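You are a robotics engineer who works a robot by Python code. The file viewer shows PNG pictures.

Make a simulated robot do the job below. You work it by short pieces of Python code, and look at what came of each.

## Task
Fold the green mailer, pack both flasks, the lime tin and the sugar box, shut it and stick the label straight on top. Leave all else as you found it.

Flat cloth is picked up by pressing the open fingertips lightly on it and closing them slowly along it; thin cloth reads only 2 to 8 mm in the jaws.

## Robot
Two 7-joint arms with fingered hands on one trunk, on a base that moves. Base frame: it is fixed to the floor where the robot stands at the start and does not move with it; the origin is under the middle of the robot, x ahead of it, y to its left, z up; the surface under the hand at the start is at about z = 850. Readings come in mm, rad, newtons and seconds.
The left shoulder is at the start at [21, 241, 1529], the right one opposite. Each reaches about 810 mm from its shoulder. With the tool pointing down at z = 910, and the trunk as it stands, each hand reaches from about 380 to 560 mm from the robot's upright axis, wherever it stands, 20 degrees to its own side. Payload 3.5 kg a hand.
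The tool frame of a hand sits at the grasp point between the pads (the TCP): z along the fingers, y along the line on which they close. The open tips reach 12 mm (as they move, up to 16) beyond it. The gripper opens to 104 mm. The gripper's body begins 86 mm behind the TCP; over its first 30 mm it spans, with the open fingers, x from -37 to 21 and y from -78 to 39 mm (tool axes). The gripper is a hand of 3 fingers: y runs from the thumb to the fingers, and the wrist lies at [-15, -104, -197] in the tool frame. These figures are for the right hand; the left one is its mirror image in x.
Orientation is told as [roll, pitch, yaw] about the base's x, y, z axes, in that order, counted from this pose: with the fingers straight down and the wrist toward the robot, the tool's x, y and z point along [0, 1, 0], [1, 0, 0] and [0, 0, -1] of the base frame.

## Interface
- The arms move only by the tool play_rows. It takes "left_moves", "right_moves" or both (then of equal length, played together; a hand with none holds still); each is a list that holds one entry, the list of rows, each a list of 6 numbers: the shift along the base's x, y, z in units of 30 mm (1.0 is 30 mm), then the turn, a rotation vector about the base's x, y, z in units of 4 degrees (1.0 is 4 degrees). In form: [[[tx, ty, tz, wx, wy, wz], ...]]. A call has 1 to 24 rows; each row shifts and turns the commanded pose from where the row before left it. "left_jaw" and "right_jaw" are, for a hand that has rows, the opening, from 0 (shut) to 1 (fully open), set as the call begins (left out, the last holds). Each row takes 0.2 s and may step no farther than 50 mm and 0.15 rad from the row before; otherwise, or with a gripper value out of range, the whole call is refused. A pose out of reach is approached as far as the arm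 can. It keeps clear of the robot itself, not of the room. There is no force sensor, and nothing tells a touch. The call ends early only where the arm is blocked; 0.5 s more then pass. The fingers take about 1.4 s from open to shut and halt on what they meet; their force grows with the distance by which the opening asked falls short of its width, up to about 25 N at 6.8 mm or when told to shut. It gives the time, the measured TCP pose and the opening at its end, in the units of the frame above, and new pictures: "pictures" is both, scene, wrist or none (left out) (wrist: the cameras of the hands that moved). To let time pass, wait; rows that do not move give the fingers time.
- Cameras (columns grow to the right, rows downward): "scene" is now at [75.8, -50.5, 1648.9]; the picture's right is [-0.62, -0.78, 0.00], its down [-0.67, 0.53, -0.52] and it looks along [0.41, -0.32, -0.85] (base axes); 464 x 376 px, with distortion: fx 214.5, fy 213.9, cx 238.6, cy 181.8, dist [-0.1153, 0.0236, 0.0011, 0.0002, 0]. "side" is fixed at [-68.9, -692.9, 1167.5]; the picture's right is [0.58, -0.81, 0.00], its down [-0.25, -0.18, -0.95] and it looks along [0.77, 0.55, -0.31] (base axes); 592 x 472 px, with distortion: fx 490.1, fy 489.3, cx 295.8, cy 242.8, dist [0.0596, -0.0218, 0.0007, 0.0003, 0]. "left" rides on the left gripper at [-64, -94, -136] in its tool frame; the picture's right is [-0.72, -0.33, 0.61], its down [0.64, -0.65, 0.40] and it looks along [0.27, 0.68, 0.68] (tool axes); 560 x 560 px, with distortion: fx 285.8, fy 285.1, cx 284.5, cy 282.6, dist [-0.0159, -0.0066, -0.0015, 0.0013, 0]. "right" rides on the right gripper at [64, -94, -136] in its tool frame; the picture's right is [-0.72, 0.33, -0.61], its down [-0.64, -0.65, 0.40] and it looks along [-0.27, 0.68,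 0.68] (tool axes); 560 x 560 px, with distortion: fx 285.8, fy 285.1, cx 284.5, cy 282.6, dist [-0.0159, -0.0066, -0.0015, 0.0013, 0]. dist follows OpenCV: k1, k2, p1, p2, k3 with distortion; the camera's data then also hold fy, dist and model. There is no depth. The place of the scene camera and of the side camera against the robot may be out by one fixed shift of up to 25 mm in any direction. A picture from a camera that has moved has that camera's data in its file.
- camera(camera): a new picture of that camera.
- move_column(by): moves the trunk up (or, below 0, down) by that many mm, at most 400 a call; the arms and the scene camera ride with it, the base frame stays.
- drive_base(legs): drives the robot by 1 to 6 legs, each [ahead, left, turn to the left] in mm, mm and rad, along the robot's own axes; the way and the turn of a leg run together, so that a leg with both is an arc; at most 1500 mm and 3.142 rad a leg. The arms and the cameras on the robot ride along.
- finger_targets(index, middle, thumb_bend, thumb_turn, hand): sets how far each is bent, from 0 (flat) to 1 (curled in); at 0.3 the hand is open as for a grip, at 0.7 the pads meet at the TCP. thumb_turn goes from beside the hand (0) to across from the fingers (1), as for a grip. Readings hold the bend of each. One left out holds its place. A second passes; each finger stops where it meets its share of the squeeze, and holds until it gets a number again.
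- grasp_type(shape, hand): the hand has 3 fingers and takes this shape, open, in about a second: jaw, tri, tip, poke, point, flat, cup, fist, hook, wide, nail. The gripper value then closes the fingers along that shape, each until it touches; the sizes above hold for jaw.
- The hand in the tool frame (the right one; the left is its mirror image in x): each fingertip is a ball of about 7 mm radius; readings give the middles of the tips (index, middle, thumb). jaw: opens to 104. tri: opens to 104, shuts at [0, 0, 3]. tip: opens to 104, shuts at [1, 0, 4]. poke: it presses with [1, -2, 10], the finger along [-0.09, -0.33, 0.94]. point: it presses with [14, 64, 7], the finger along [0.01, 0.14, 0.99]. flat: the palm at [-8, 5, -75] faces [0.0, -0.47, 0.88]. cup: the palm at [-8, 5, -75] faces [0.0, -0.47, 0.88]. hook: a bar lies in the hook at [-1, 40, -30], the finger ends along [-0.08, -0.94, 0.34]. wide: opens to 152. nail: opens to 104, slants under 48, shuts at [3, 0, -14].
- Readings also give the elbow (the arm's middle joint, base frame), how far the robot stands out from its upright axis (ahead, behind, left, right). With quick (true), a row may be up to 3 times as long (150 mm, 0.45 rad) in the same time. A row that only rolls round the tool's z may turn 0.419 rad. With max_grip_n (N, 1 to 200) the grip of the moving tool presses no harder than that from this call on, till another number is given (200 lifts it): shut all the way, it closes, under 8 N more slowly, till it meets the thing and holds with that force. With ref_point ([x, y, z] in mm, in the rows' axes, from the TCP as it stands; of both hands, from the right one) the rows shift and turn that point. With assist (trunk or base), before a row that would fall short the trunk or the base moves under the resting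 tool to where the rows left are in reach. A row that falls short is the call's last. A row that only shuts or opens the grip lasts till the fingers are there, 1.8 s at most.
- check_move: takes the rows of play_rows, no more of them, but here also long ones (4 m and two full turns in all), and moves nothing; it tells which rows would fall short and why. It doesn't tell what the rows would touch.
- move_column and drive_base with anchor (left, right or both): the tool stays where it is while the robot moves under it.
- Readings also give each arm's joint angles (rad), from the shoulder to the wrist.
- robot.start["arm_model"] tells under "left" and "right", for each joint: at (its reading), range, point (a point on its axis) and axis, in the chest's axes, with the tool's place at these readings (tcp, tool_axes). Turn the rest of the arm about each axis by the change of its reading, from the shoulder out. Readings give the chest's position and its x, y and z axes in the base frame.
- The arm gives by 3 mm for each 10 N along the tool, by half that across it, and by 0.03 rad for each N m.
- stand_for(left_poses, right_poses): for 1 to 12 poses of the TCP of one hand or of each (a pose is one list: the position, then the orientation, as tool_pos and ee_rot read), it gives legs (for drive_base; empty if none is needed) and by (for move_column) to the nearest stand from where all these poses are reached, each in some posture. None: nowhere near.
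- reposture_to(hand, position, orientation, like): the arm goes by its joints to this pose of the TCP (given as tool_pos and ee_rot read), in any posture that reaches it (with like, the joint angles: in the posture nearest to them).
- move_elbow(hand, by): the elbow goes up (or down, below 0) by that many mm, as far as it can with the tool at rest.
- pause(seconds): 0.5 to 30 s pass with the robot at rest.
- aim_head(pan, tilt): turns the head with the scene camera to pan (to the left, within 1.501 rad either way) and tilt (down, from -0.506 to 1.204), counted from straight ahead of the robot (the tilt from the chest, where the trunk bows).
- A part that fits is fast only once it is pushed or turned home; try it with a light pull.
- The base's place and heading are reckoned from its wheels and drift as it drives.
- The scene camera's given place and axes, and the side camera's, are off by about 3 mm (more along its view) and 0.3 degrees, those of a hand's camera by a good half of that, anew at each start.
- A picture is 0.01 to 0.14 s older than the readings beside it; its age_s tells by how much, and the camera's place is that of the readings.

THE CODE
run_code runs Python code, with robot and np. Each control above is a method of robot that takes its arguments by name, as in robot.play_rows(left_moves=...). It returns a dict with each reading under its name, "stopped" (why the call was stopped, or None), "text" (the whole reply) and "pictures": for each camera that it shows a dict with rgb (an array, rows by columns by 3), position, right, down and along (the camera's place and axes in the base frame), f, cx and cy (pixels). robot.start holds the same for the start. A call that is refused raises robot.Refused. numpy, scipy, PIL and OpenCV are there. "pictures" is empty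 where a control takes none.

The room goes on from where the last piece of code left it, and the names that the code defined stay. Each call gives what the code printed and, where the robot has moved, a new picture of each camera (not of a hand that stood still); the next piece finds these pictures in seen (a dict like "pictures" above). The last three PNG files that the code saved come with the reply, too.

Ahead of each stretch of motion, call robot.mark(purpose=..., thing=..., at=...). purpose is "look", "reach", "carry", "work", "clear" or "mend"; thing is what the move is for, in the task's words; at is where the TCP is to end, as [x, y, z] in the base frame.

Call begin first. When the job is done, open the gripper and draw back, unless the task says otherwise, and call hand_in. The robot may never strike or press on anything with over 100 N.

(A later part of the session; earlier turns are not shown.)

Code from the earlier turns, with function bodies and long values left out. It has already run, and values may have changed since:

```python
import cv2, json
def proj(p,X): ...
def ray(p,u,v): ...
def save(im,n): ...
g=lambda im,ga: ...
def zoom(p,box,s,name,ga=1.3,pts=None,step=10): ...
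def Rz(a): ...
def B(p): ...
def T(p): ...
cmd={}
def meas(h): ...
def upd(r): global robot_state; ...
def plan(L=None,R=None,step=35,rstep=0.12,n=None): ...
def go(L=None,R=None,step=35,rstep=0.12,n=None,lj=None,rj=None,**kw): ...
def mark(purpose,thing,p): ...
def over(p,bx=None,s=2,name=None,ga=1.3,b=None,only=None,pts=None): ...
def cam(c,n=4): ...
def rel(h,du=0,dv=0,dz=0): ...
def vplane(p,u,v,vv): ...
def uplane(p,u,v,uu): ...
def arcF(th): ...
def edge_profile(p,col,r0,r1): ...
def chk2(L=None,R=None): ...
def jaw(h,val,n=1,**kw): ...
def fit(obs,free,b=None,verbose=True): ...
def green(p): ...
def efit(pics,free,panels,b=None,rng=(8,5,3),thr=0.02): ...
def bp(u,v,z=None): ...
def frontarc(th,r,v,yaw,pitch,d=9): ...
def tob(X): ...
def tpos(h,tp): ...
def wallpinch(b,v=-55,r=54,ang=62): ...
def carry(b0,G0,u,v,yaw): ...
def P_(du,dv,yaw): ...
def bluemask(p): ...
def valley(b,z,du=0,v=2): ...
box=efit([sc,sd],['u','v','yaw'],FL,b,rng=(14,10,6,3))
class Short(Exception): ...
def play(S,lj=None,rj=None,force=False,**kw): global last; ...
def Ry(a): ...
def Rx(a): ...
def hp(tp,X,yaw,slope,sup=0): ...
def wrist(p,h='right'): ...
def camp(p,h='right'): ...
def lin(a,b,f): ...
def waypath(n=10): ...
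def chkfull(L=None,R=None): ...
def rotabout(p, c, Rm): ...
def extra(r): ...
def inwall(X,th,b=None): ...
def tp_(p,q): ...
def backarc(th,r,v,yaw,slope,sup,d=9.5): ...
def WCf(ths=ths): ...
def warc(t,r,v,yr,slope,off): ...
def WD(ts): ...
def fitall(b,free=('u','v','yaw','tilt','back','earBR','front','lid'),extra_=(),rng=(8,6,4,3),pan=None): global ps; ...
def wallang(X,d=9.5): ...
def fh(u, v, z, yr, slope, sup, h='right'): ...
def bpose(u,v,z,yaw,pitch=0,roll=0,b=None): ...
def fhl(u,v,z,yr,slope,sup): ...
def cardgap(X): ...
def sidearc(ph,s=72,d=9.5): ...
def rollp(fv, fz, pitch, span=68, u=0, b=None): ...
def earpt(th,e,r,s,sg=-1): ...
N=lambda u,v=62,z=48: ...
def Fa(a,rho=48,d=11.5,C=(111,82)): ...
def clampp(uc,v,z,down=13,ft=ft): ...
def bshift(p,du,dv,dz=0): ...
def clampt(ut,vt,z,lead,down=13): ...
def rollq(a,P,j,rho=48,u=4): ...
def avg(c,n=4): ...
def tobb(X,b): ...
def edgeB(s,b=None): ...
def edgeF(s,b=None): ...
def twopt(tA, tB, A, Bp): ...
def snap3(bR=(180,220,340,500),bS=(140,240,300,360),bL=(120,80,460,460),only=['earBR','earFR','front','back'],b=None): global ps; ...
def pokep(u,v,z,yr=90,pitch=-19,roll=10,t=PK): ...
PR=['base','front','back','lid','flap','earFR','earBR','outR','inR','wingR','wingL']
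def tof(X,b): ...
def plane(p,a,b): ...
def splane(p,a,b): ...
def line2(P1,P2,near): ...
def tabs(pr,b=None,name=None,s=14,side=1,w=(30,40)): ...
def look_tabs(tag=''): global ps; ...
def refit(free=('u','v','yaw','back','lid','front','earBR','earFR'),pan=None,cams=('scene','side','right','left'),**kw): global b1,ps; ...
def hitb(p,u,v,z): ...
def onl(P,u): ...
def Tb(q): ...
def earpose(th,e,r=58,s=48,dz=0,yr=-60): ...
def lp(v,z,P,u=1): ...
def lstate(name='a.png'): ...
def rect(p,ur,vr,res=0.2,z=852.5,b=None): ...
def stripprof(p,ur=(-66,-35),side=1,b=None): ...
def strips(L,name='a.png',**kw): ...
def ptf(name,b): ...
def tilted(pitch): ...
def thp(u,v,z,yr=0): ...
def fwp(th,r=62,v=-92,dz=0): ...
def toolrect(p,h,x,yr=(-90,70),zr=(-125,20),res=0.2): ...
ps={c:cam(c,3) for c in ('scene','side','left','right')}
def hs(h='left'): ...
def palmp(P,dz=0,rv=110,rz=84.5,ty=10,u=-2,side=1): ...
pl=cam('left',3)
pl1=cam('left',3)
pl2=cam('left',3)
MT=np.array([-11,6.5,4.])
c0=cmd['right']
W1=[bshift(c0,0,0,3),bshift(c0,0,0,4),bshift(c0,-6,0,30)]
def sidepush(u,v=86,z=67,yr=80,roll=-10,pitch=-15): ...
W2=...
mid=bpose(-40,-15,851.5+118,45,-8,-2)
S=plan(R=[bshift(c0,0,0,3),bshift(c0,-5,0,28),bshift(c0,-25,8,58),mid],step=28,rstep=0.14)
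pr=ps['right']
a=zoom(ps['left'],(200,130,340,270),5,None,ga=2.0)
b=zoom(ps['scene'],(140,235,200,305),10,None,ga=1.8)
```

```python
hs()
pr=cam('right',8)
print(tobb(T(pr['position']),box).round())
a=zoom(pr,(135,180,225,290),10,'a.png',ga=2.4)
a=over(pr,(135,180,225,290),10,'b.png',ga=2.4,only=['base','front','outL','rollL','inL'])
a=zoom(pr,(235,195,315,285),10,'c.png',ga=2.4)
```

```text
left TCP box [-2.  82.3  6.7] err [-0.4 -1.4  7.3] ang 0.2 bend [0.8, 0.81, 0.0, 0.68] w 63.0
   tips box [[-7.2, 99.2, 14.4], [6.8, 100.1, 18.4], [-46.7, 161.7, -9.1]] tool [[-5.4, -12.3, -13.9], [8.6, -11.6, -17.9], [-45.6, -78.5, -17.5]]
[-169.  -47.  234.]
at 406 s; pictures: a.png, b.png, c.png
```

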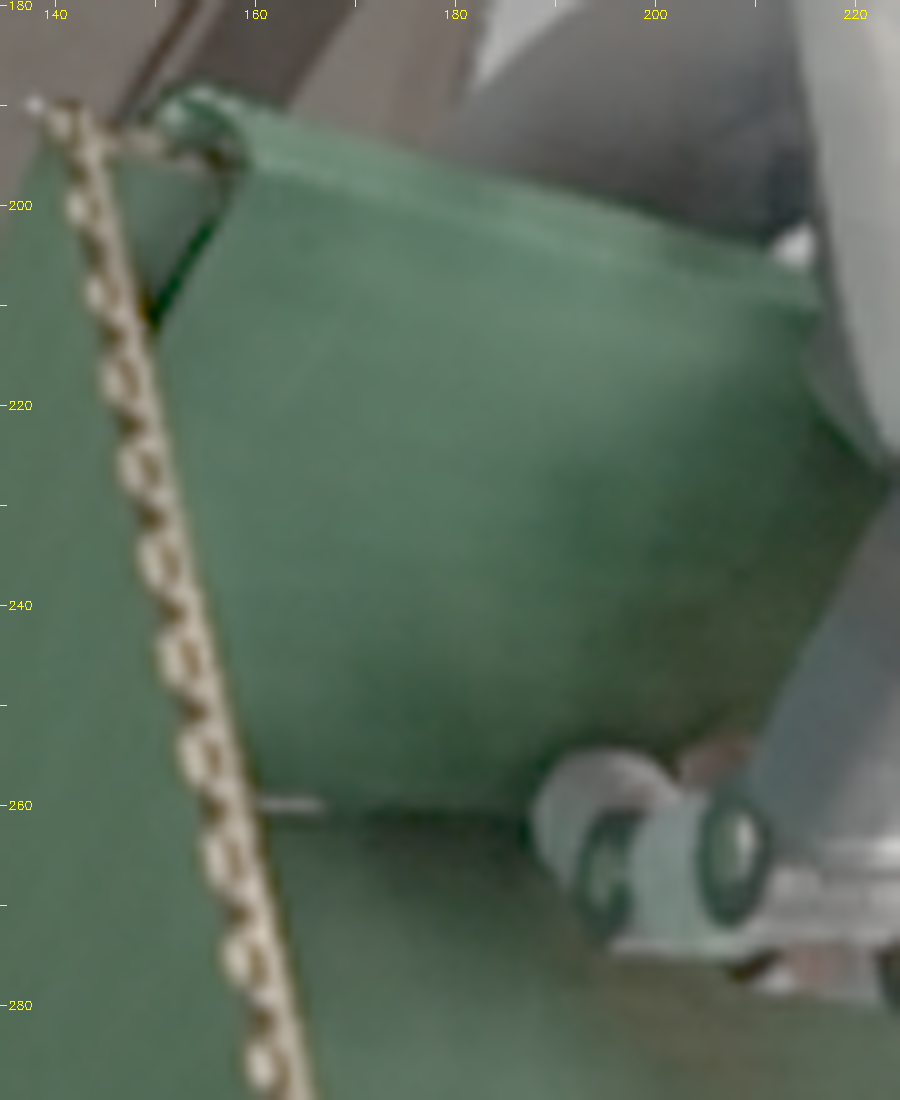

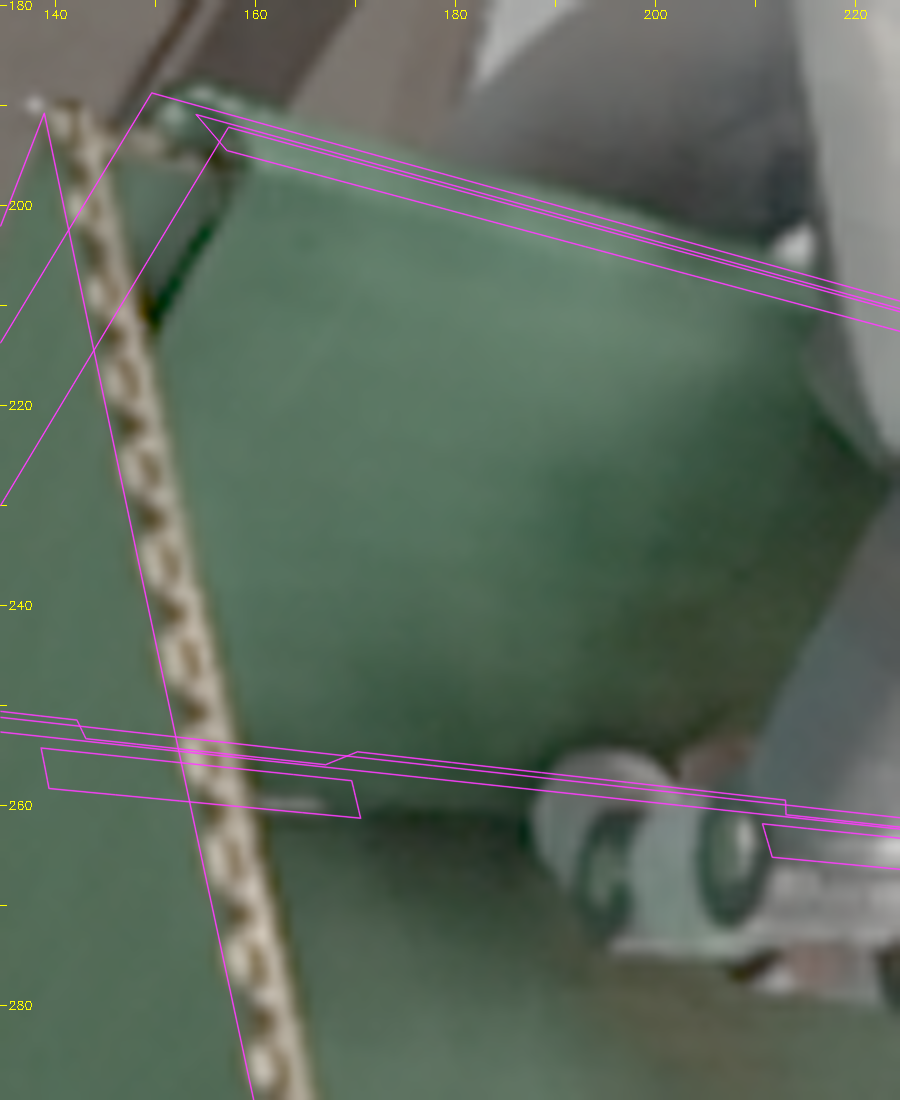

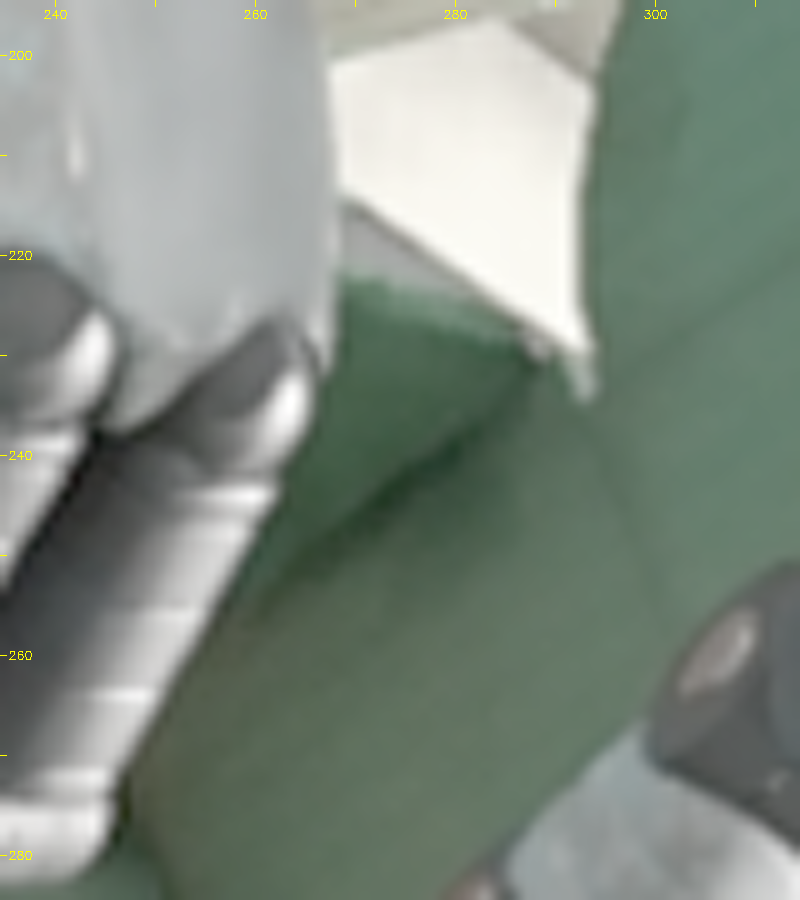

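```python
W2=[sidepush(-100,58,108,72,-6,-13),sidepush(-103,80,84),sidepush(-99,86,67)]
print(chkfull(R=plan(R=W2+[sidepush(-82)],step=25)['right']))
go(R=W2,step=25,rj=0.0,max_grip_n=25)
hs('right')
mark('work','front wall of the green mailer',sidepush(-82))
go(R=sidepush(-82),n=5)
hs('right');hs()
b_=refit(free=('u','v','yaw','front','back','lid'),pan=PR+['outL'],cams=('scene','side','right','left'),front=88)
a=zoom(ps['left'],(200,130,340,270),5,None,ga=2.0);b=zoom(ps['scene'],(140,235,200,305),10,None,ga=1.8)
save(np.hstack([a,b]),'b.png')
```

```text
every row is in reach
right TCP box [-113.9   80.6   65.1] err [-2.4 -0.8 -2.2] ang 0.7 bend [0.7, 0.71, 0.7, 1.0] w 0.2
   tips box [[-118.4, 85.5, 61.4], [-102.8, 80.8, 63.4], [-115.0, 75.9, 61.4]] tool [[6.0, 3.1, 3.6], [-10.3, 1.6, 4.1], [0.7, -5.6, 2.3]]
right TCP box [-94.7  80.6  66.2] err [-0.2 -0.7 -1.1] ang 0.6 bend [0.71, 0.72, 0.73, 1.0] w 0.2
   tips box [[-99.0, 84.2, 61.4], [-83.0, 80.6, 65.9], [-93.8, 78.1, 64.9]] tool [[5.8, 1.5, 4.4], [-11.2, 1.8, 2.9], [-1.1, -2.5, 0.9]]
left TCP box [-1.6 82.6  6.6] err [-0.  -1.1  7.2] ang 0.3 bend [0.8, 0.82, 0.0, 0.68] w 62.7
   tips box [[-6.8, 100.3, 14.2], [7.7, 101.9, 18.4], [-46.4, 162.0, -8.8]] tool [[-5.4, -13.1, -14.0], [9.1, -13.0, -18.6], [-45.6, -78.5, -17.5]]
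{'u': np.float64(-160.6), 'v': np.float64(134.2), 'yaw': np.float64(22.1), 'back': np.float64(81.5), 'lid': np.float64(4.0)} n [188, 297] med 0.73
{'u': np.float64(-161.1), 'v': np.float64(134.6), 'yaw': np.float64(22.2), 'front': np.float64(91.7), 'back': np.float64(81.1), 'lid': np.float64(4.0)} n [157, 257, 52, 78] med 0.68
at 409 s; pictures: scene, right, side, b.png
```

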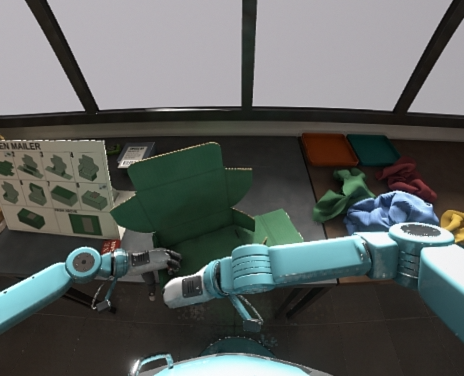

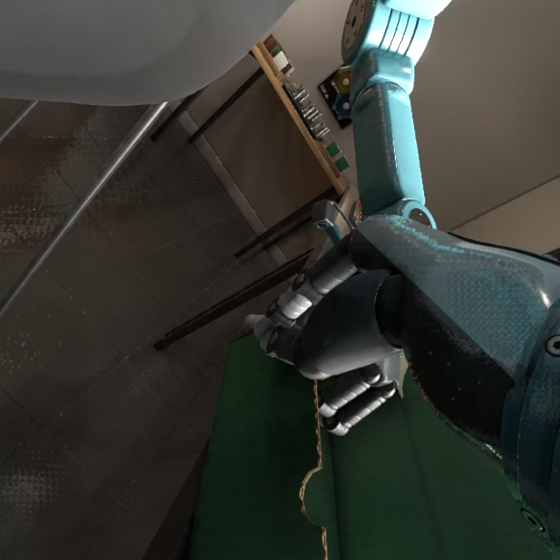

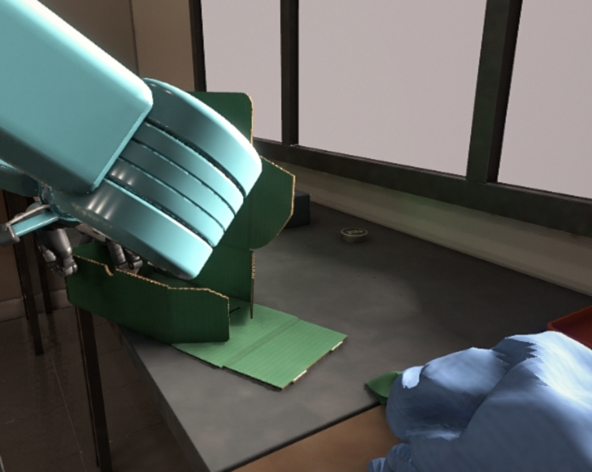

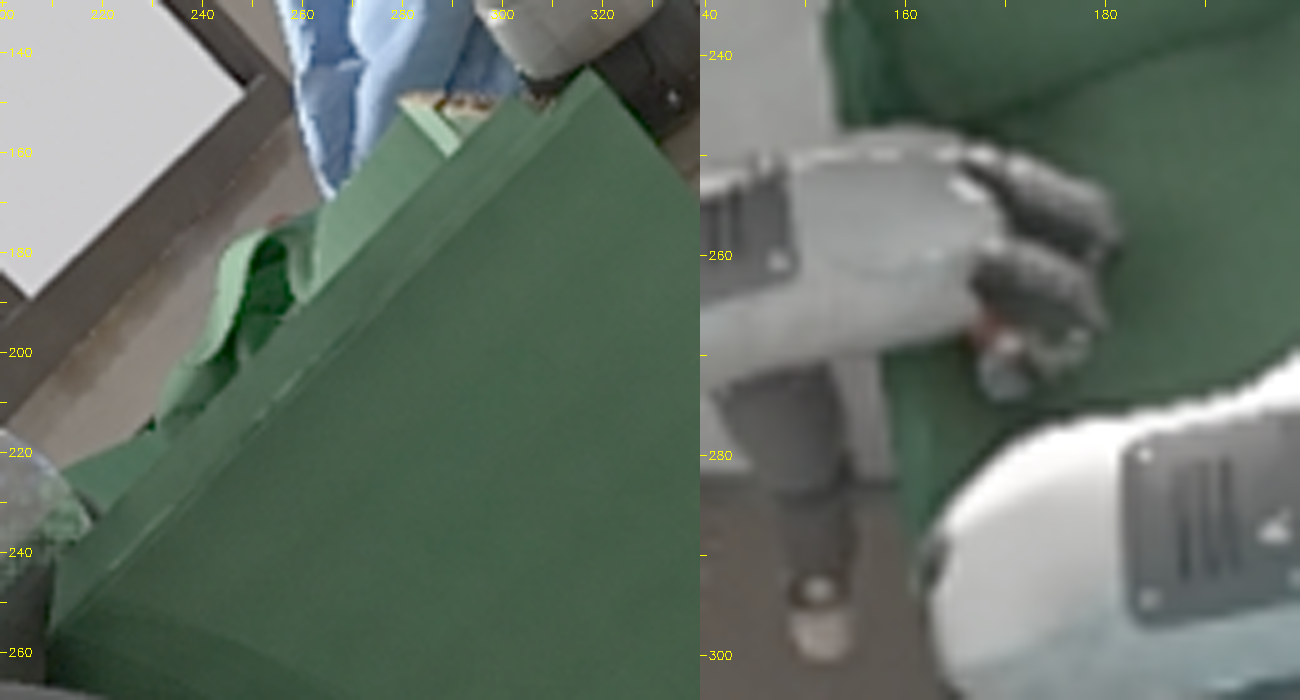

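```python
pL,RL=meas('left')
def onplane(p,u,v,x,pose_=None):
    p0,Rm=pose_ or (pL,RL)
    o=np.array(p['position']);d=ray(p,u,v)
    if isinstance(d,tuple): d=d[1]
    n=Rm[:,0];t=(x-(o-p0)@n)/(d@n);X=o+t*d
    return ((X-p0)@Rm).round(1),tobb(T(X),box).round(1)
for nm,uv in dict(DIP=(195.3,267),PIP=(208,264.5),tip=(195,261),MCP=(237,227)).items():
    for x in(-14,-5.5): print(nm,x,*onplane(pr,*uv,x))
zoom(pr,(180,205,275,295),11,'a.png',ga=2.2,step=5)
zoom(ps['side'],(30,200,170,300),8,'b.png',ga=2.0,step=5)
```

```text
DIP -14 [-14.    4.2 -18.7] [-15.2  85.1  25.4]
DIP -5.5 [ -5.5  -7.4 -11. ] [-6.6 92.5 13.7]
PIP -14 [-14.   19.9 -33.2] [-15.4  76.5  45. ]
PIP -5.5 [ -5.5   9.2 -26.3] [-6.7 83.4 34.4]
tip -14 [-14.   -0.2 -22.7] [-15.1  90.8  27.3]
tip -5.5 [ -5.5 -12.1 -15.3] [-6.5 98.5 15.8]
MCP -14 [-14.   32.7 -81.4] [-15.2  84.2  94.3]
MCP -5.5 [ -5.5  22.7 -77.2] [-6.5 91.5 86.5]
at 409 s; pictures: a.png, b.png
```

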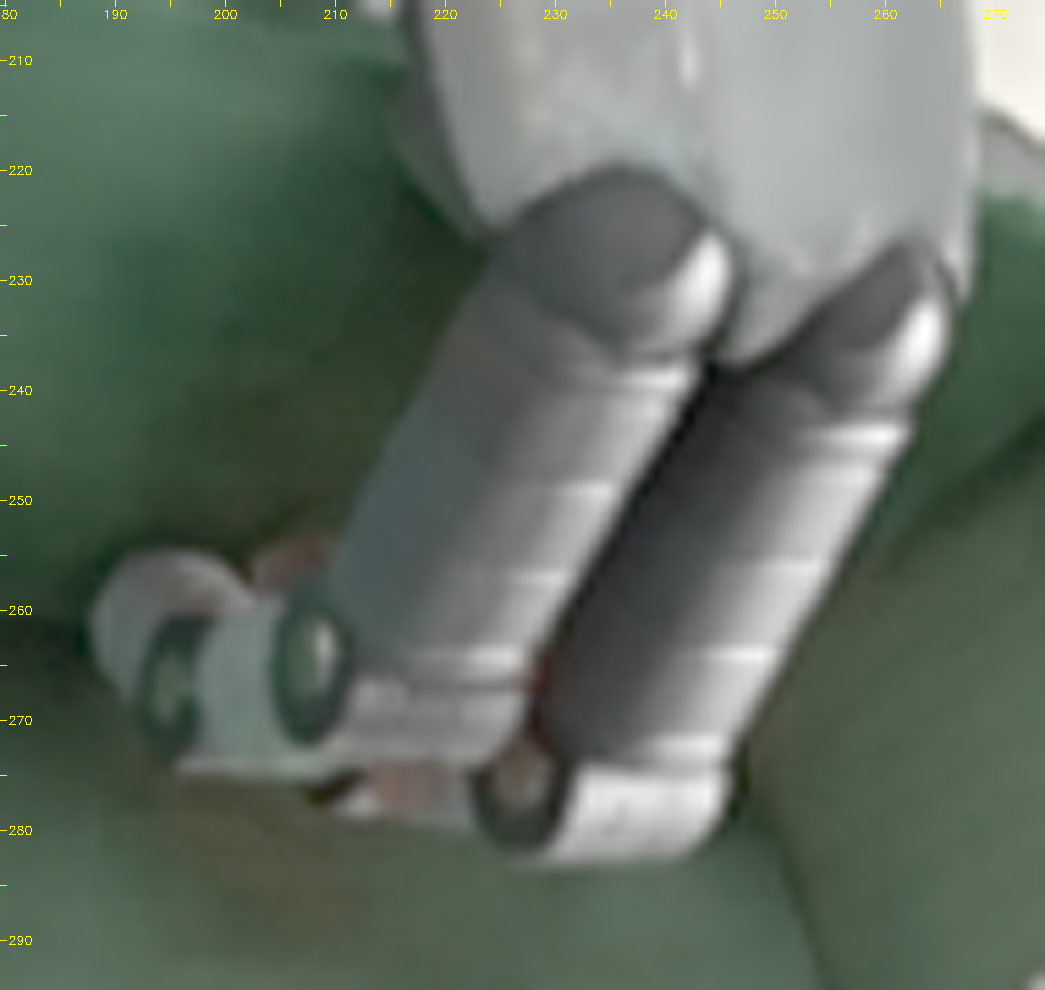

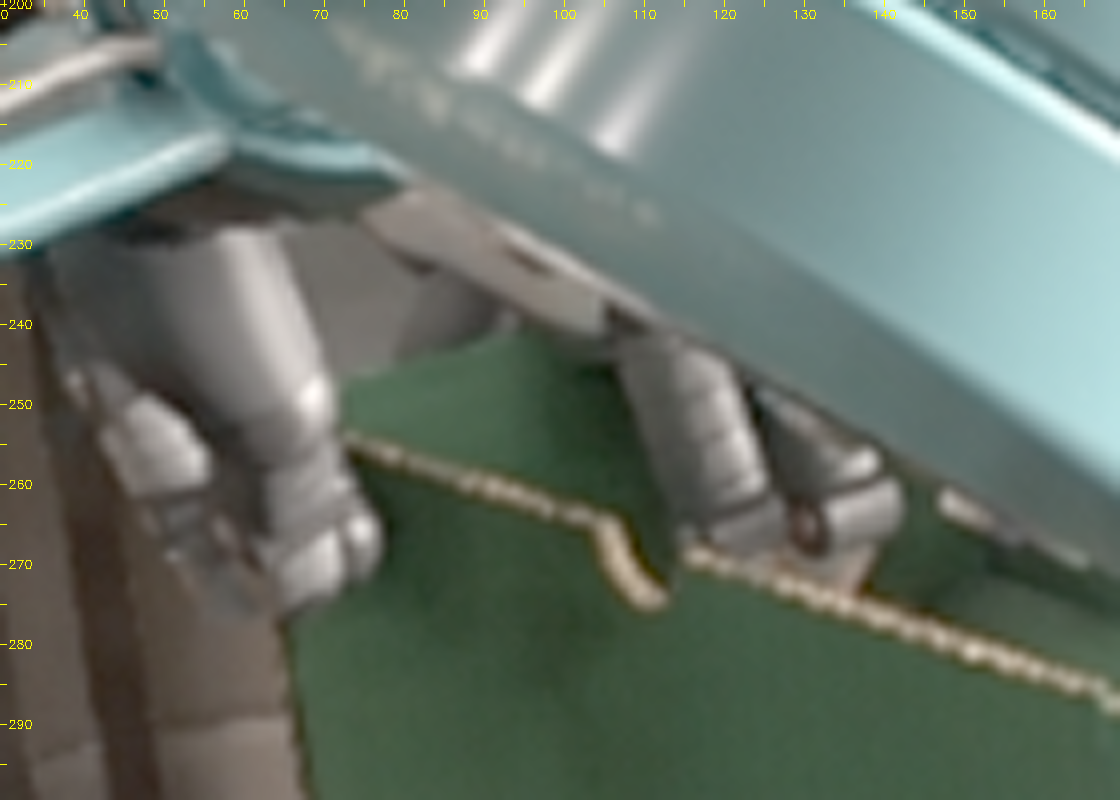

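```python
def rectv(p,v=112,b=None,u0=-85,u1=-20,z0=74,z1=92,s=12):
    b=b or box
    uu,zz=np.meshgrid(np.arange(u0,u1,1/s),np.arange(z1,z0,-1/s))
    Q=np.stack([uu.ravel(),np.full(uu.size,v),zz.ravel()],1)@Rz(np.radians(b['yaw'])).T+[b['u'],b['v'],851.5]
    uv=proj(p,B(Q)).astype(np.float32)
    im=cv2.remap(g(p['rgb'],2.0),uv[:,0].reshape(uu.shape),uv[:,1].reshape(uu.shape),cv2.INTER_CUBIC).copy()
    for z in range(int(z0)+1,int(z1)):
        y=int((z1-z)*s);cv2.line(im,(0,y),(8 if z%2 else 16,y),(255,255,0),1)
        if z%2==0: cv2.putText(im,str(z),(18,y+4),0,0.4,(255,255,0),1)
    return im
b2=dict(box,u=-159.4,v=129.2,yaw=21.1)
ims=[rectv(pl,b=b2),rectv(pl1,b=b2),rectv(pl2,b=b2),rectv(cam('left',6))]
save(np.vstack(ims),'a.png')
```

```text
at 409 s; pictures: a.png
```

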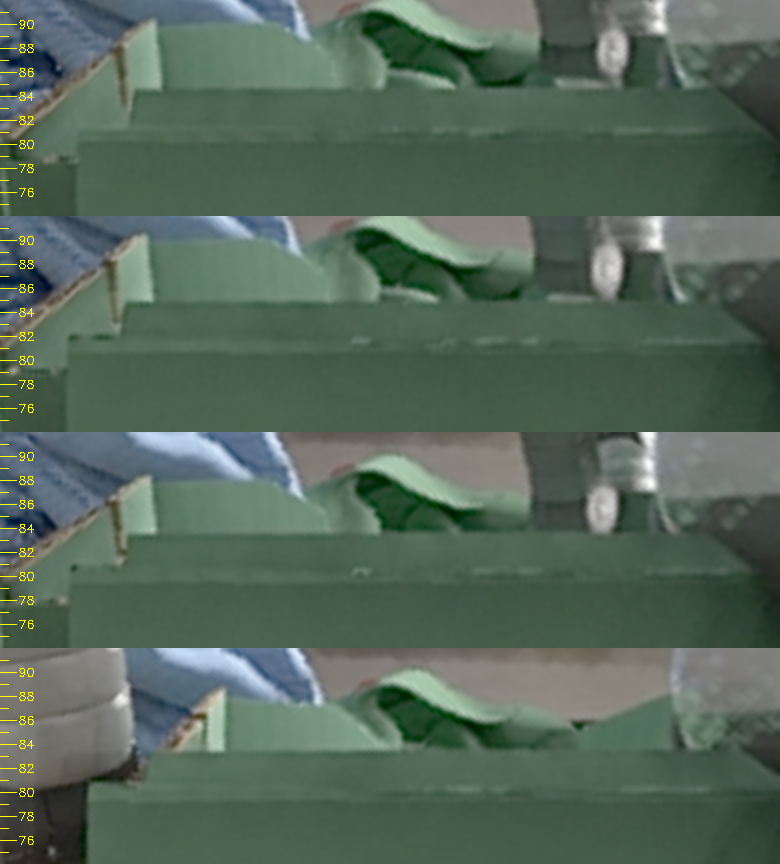

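```python
l0=cam('left',6)
p=bshift(cmd['left'],0,0,-5.5)
mark('work','inner wall of the green mailer',p)
go(L=p,n=3)
hs()
l1=cam('left',6)
save(np.vstack([rectv(l0),rectv(l1)]),'a.png')
b_=refit(free=('u','v','yaw','front','back','lid'),pan=PR+['outL'],cams=('scene','side','right','left'))
```

```text
left TCP box [ 0.6 80.3  6.3] err [ 1.9 -2.  12.4] ang 0.4 bend [0.8, 0.82, 0.0, 0.68] w 62.4
   tips box [[-4.5, 98.0, 13.9], [9.9, 100.0, 19.8], [-43.6, 160.0, -9.3]] tool [[-5.4, -13.1, -14.0], [9.0, -12.8, -20.3], [-45.6, -78.5, -17.5]]
{'u': np.float64(-160.5), 'v': np.float64(134.4), 'yaw': np.float64(22.2), 'back': np.float64(80.7), 'lid': np.float64(4.9)} n [192, 299] med 0.77
{'u': np.float64(-160.9), 'v': np.float64(135.0), 'yaw': np.float64(22.3), 'front': np.float64(91.2), 'back': np.float64(80.8), 'lid': np.float64(4.3)} n [160, 260, 48, 82] med 0.55
at 410 s; pictures: scene, side, a.png
```

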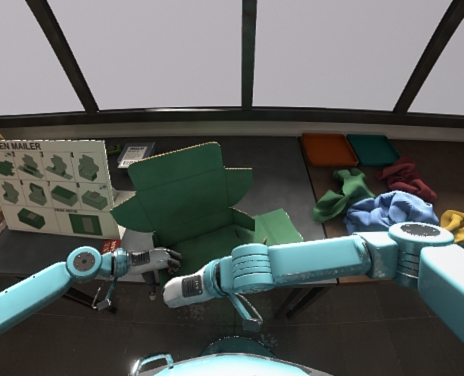

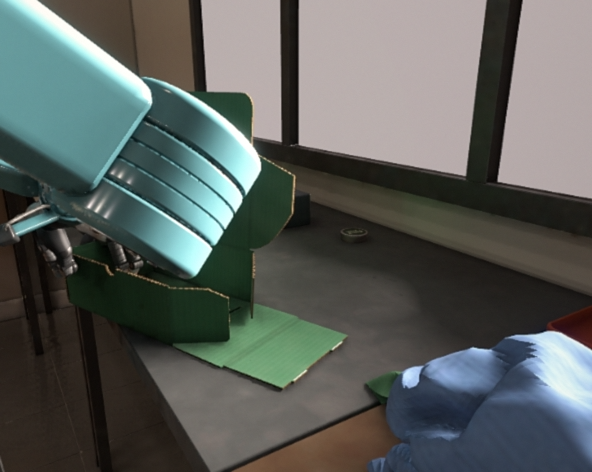

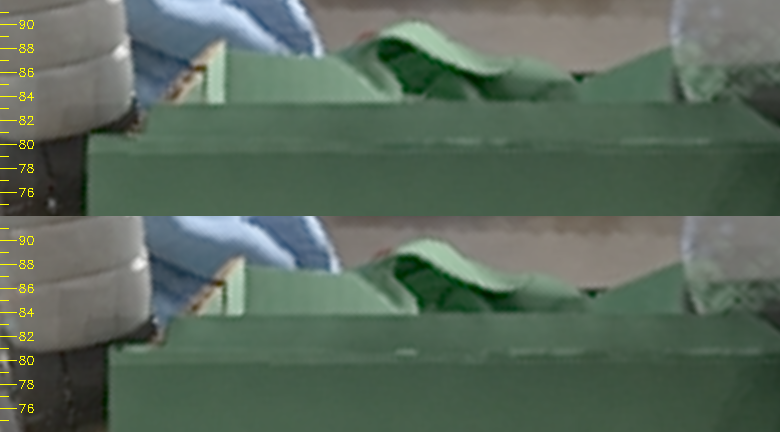

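```python
mid2=bpose(-25,-70,851.5+122,15,-5,0)
mark('reach','back wall of the green mailer',earpose(82,62))
go(R=[sidepush(-98,84,72),sidepush(-98,62,106,72,-6,-13),mid2],step=26,rstep=0.13,rj=0.3)
hs()
b_=refit(free=('u','v','yaw','front','back','lid','earBR','earFR'),pan=PR+['outL'],cams=('scene','side','right','left'),front=87)
pr=cam('right',6)
over(pr,None,2,'a.png',ga=1.6,only=['base','front','back','earBR','earFR','lid','outL'])
l2=cam('left',6)
save(np.vstack([rectv(l1),rectv(l2)]),'b.png')
```

```text
left TCP box [ 0.5 80.1  6.1] err [ 2.  -2.  12.2] ang 0.7 bend [0.8, 0.82, 0.0, 0.68] w 62.4
   tips box [[-4.6, 97.7, 13.8], [9.9, 99.7, 19.7], [-43.6, 159.9, -8.9]] tool [[-5.4, -13.1, -14.0], [9.0, -12.8, -20.3], [-45.6, -78.5, -17.5]]
{'u': np.float64(-159.2), 'v': np.float64(136.0), 'yaw': np.float64(21.9), 'back': np.float64(81.2), 'lid': np.float64(4.4)} n [279, 195] med 0.68
{'u': np.float64(-158.9), 'v': np.float64(136.6), 'yaw': np.float64(22.2), 'front': np.float64(85.3), 'back': np.float64(81.4), 'lid': np.float64(3.9), 'earBR': np.float64(50.5), 'earFR': np.float64(39.3)} n [251, 187, 193, 83] med 0.63
at 413 s; pictures: scene, right, side, a.png, b.png
```

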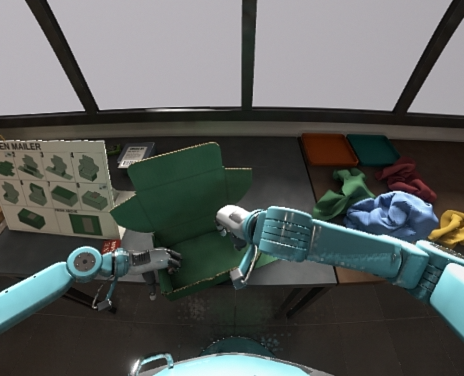

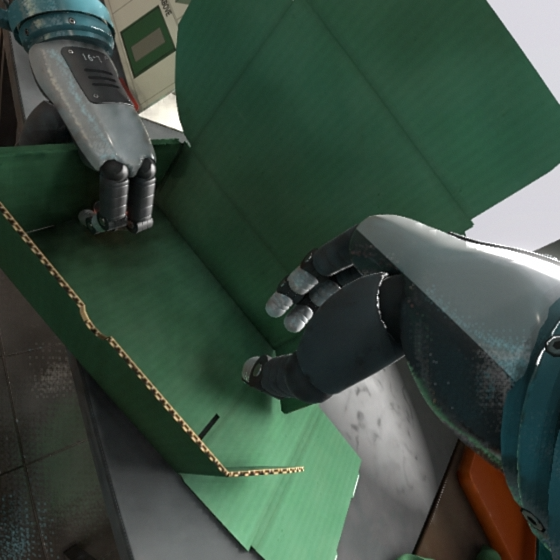

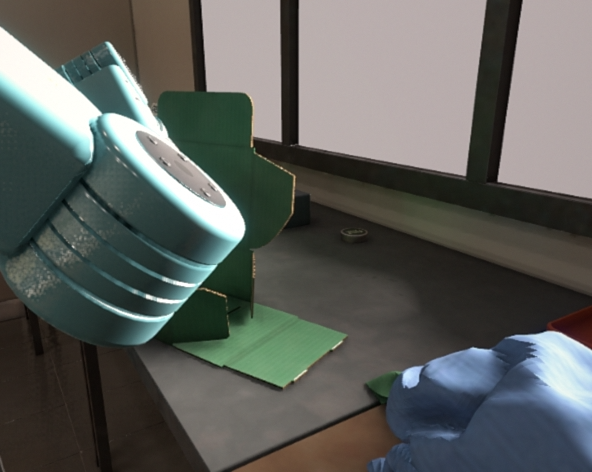

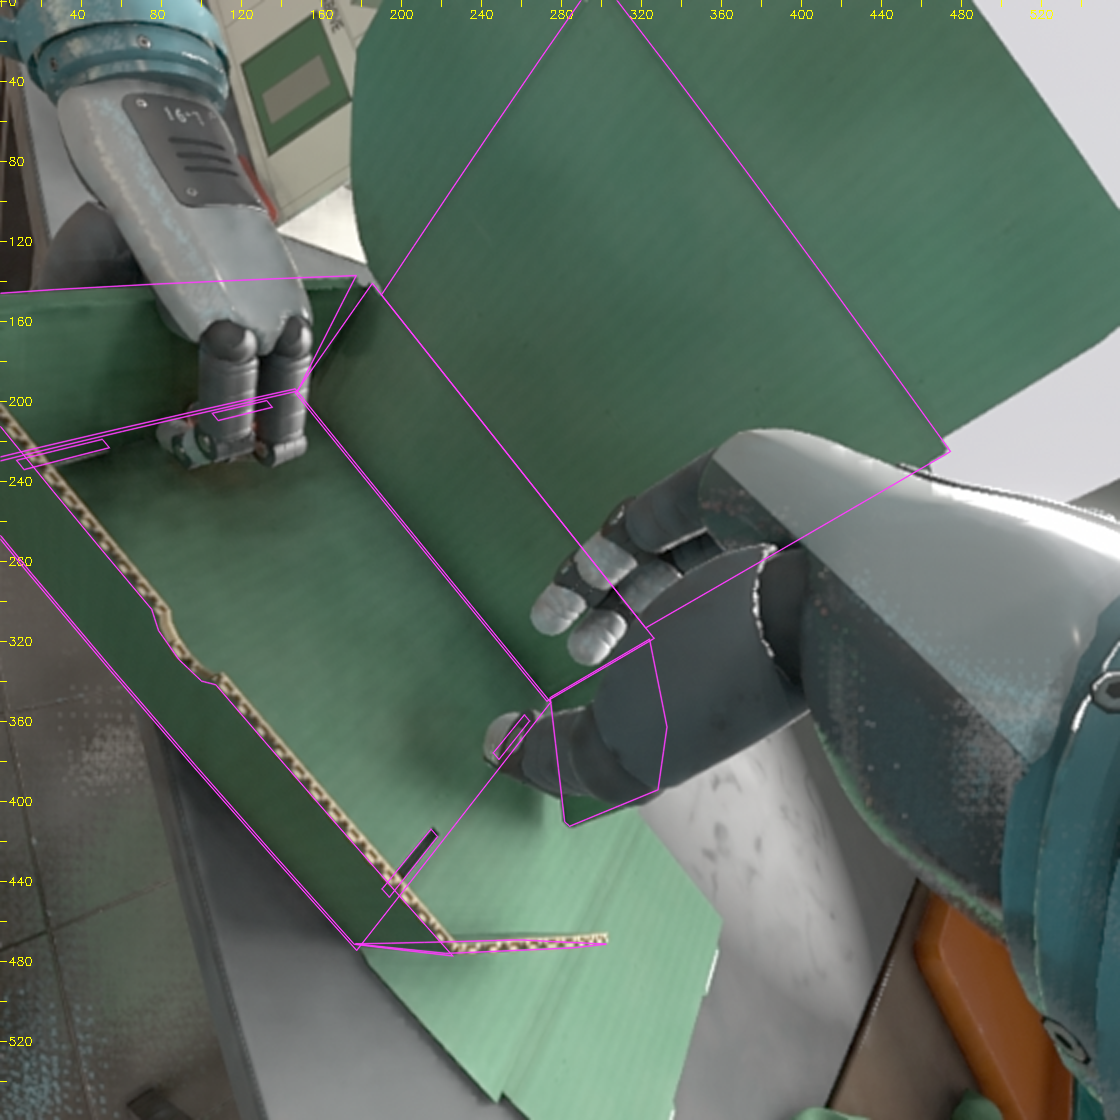

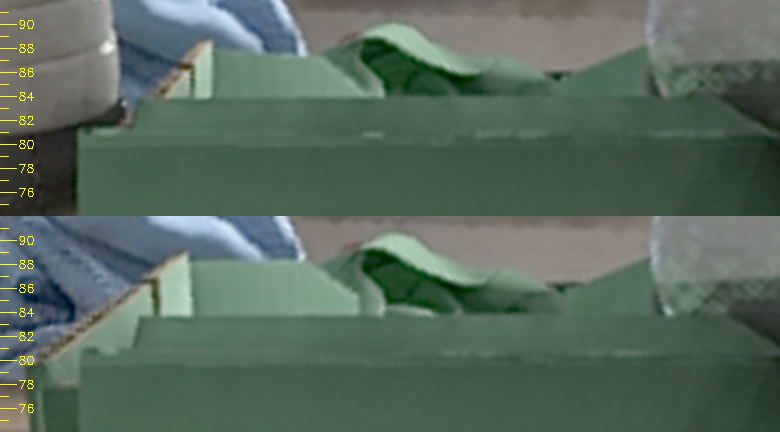

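```python
pr=cam('right',10)
zoom(pr,(0,130,110,260),8,'a.png',ga=2.4,step=10)
zoom(pr,(120,120,220,230),9,'b.png',ga=2.4,step=10)
zoom(cam('scene',8),(140,225,210,305),11,'c.png',ga=2.2)
```

```text
at 413 s; pictures: a.png, b.png, c.png
```

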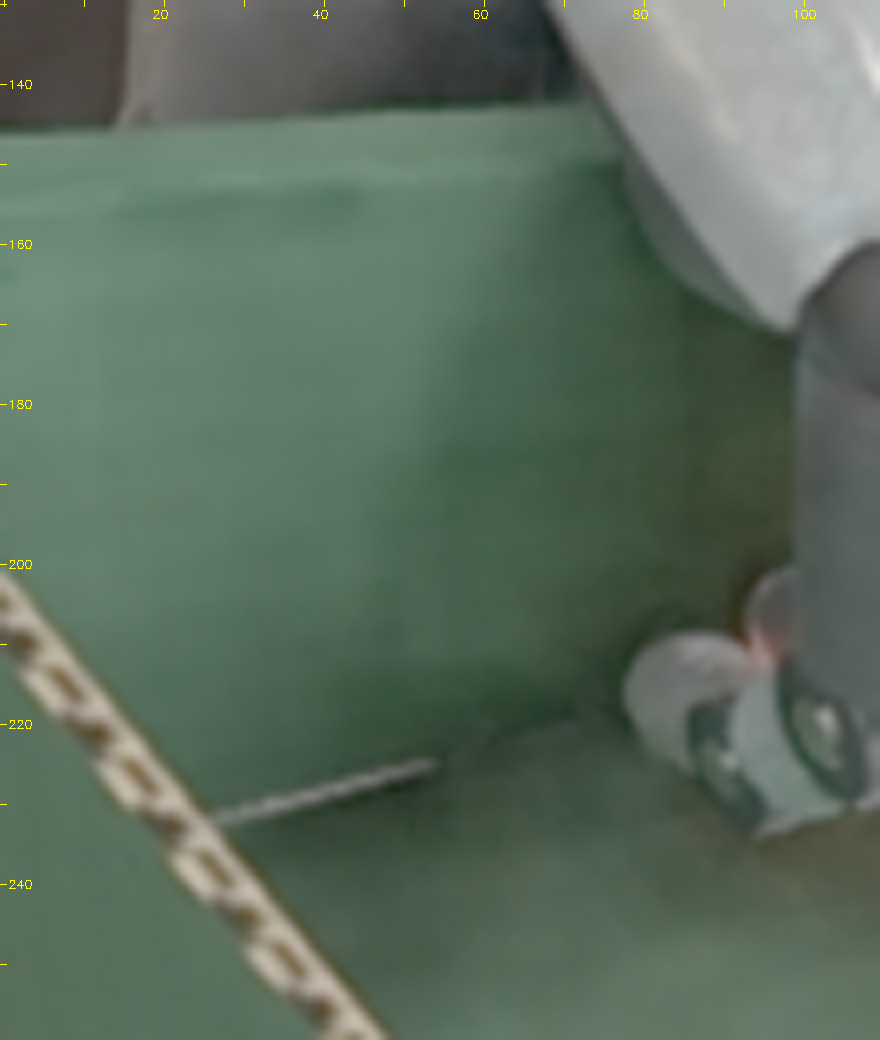

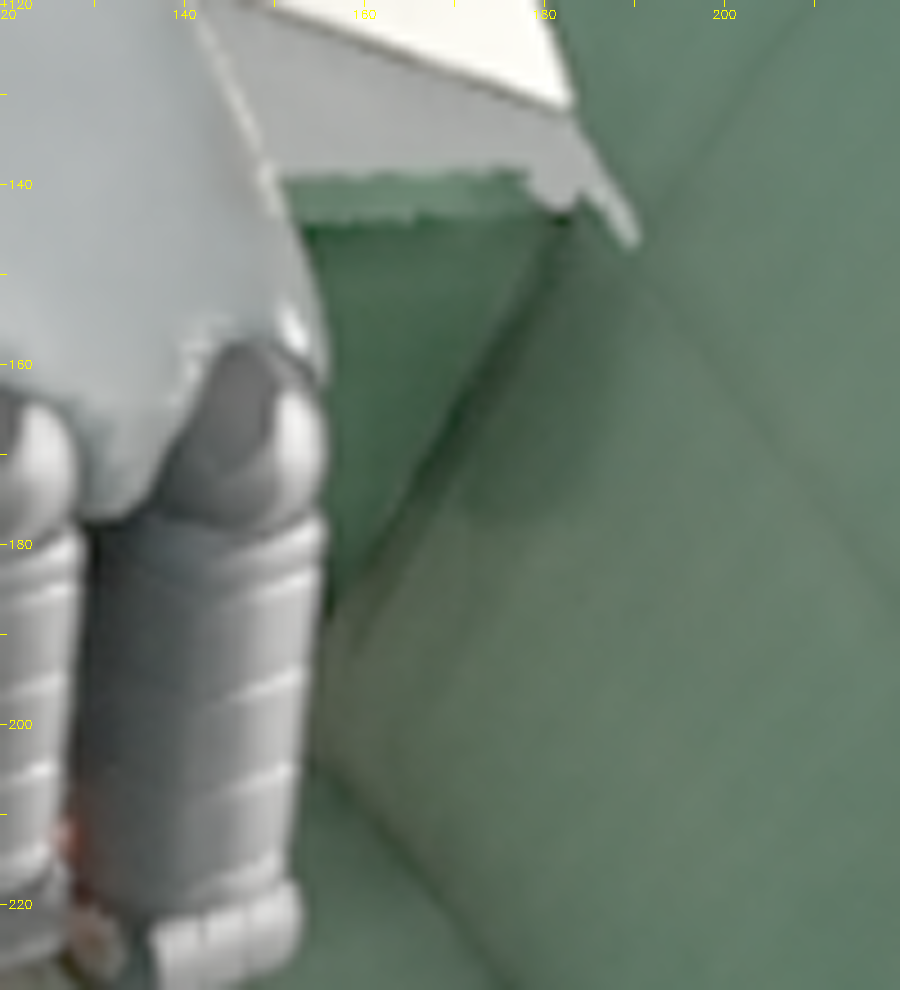

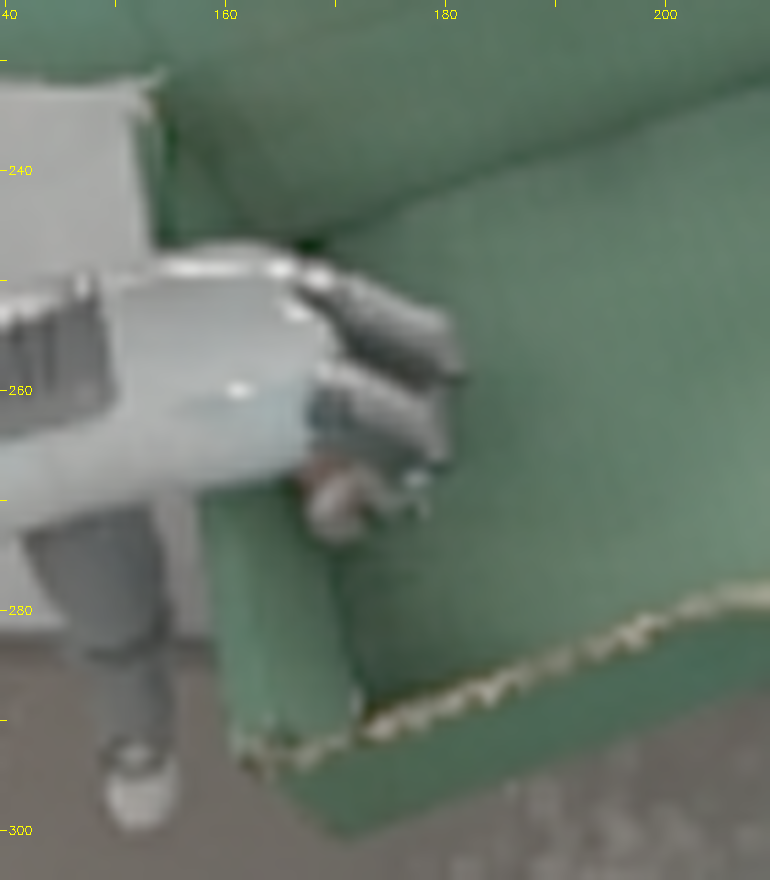

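```python
e=box['earBR'];th=box['back']
gp=earpose(th,e,yr=-54)
W=[bshift(gp,-22,14,58),bshift(gp,-3,0,30),gp]
S=plan(R=W,step=24,rstep=0.13);print(len(S['right']),chkfull(R=S['right']))
mark('reach','back wall of the green mailer',gp)
S['left']=plan(L=bshift(cmd['left'],0.0,0,3.5),n=len(S['right']))['left']
play(S)
jaw('right',0,2,max_grip_n=20);jaw('right',0)
hs('right')
l0=cam('left',4)
W=[earpose(th+2,e+1,dz=-3,yr=-54),earpose(90.5,e+2,dz=-4,yr=-54)]
mark('work','back wall of the green mailer',W[-1])
go(R=W,n=6)
hs('right');hs()
l1=cam('left',6)
b_=refit(free=('u','v','yaw','front','back','lid','earBR','earFR'),pan=PR+['outL'],cams=('scene','side','right','left'),back=88)
save(np.vstack([rectv(l0),rectv(l1)]),'b.png')
```

```text
13 every row is in reach
right TCP box [  51.9 -142.7   59.2] err [ 2.3  0.8 -3.7] ang 0.3 bend [0.7, 0.69, 0.7, 1.0] w 0.2
   tips box [[57.4, -144.9, 55.1], [48.0, -156.8, 56.4], [46.7, -139.0, 56.6]] tool [[3.4, 5.1, 3.8], [-11.3, 9.1, 3.0], [-1.9, -6.0, 2.8]]
right TCP box [  43.  -142.7   55.1] err [ 4.1 -0.5  1.4] ang 0.3 bend [0.7, 0.7, 0.7, 1.0] w 0.2
   tips box [[49.1, -144.8, 52.0], [38.8, -155.6, 51.7], [38.3, -139.0, 51.7]] tool [[3.4, 5.1, 3.8], [-11.3, 7.7, 2.9], [-1.9, -6.0, 2.8]]
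left TCP box [-3.2 80.3  5.6] err [ 0.8 -1.1  8.2] ang 0.5 bend [0.8, 0.83, 0.0, 0.68] w 62.4
   tips box [[-8.3, 98.0, 13.2], [6.0, 101.0, 18.3], [-47.2, 160.2, -9.7]] tool [[-5.4, -13.1, -14.0], [8.8, -14.1, -20.0], [-45.6, -78.5, -17.5]]
{'u': np.float64(-161.2), 'v': np.float64(136.6), 'yaw': np.float64(21.7), 'back': np.float64(86.3), 'lid': np.float64(6.7)} n [282, 296] med 0.73
{'u': np.float64(-161.9), 'v': np.float64(138.5), 'yaw': np.float64(21.9), 'front': np.float64(84.7), 'back': np.float64(89.2), 'lid': np.float64(2.2), 'earBR': np.float64(43.9), 'earFR': np.float64(37.8)} n [249, 265, 53, 111] med 0.73
at 420 s; pictures: scene, right, side, b.png
```

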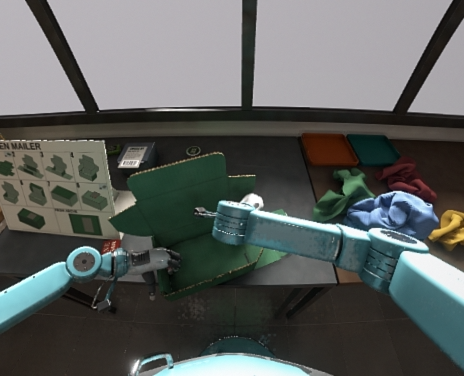

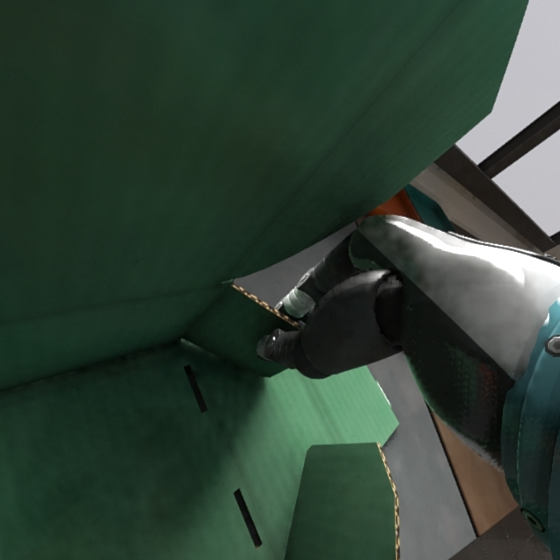

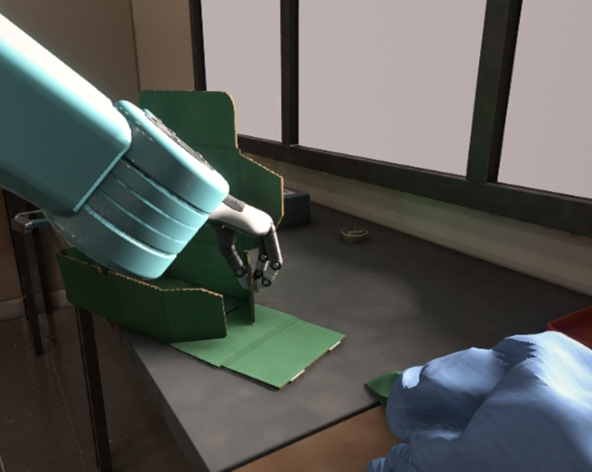

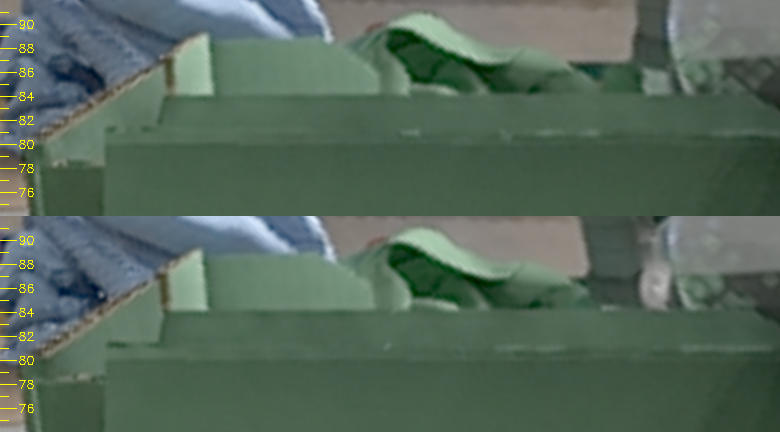

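```python
p=bshift(cmd['left'],0,1.0,-4)
mark('work','inner wall of the green mailer',p)
go(L=p,n=2)
hs()
l0=cam('left',6)
r=upd(robot.finger_targets(hand='left',index=0.70,middle=0.70))
hs()
l1=cam('left',6)
save(np.vstack([rectv(l0),rectv(l1)]),'b.png')
zoom(cam('scene',8),(140,225,210,305),11,'c.png',ga=2.2)
```

```text
left TCP box [-1.5 77.5  5.3] err [ 0.9 -1.9 11.9] ang 0.6 bend [0.8, 0.83, 0.0, 0.68] w 62.4
   tips box [[-6.6, 95.2, 12.9], [7.8, 98.7, 20.4], [-45.9, 157.2, -9.9]] tool [[-5.4, -13.1, -14.0], [9.0, -13.6, -22.3], [-45.6, -78.5, -17.5]]
left TCP box [-2.  80.   5.6] err [ 0.4  0.6 12.2] ang 0.9 bend [0.76, 0.74, 0.0, 0.69] w 69.0
   tips box [[-6.7, 88.4, 9.0], [8.5, 80.3, 9.1], [-46.6, 159.6, -9.4]] tool [[-4.8, -6.3, -6.4], [10.5, 1.0, -3.3], [-45.6, -78.5, -17.5]]
at 422 s; pictures: scene, left, side, b.png, c.png
```

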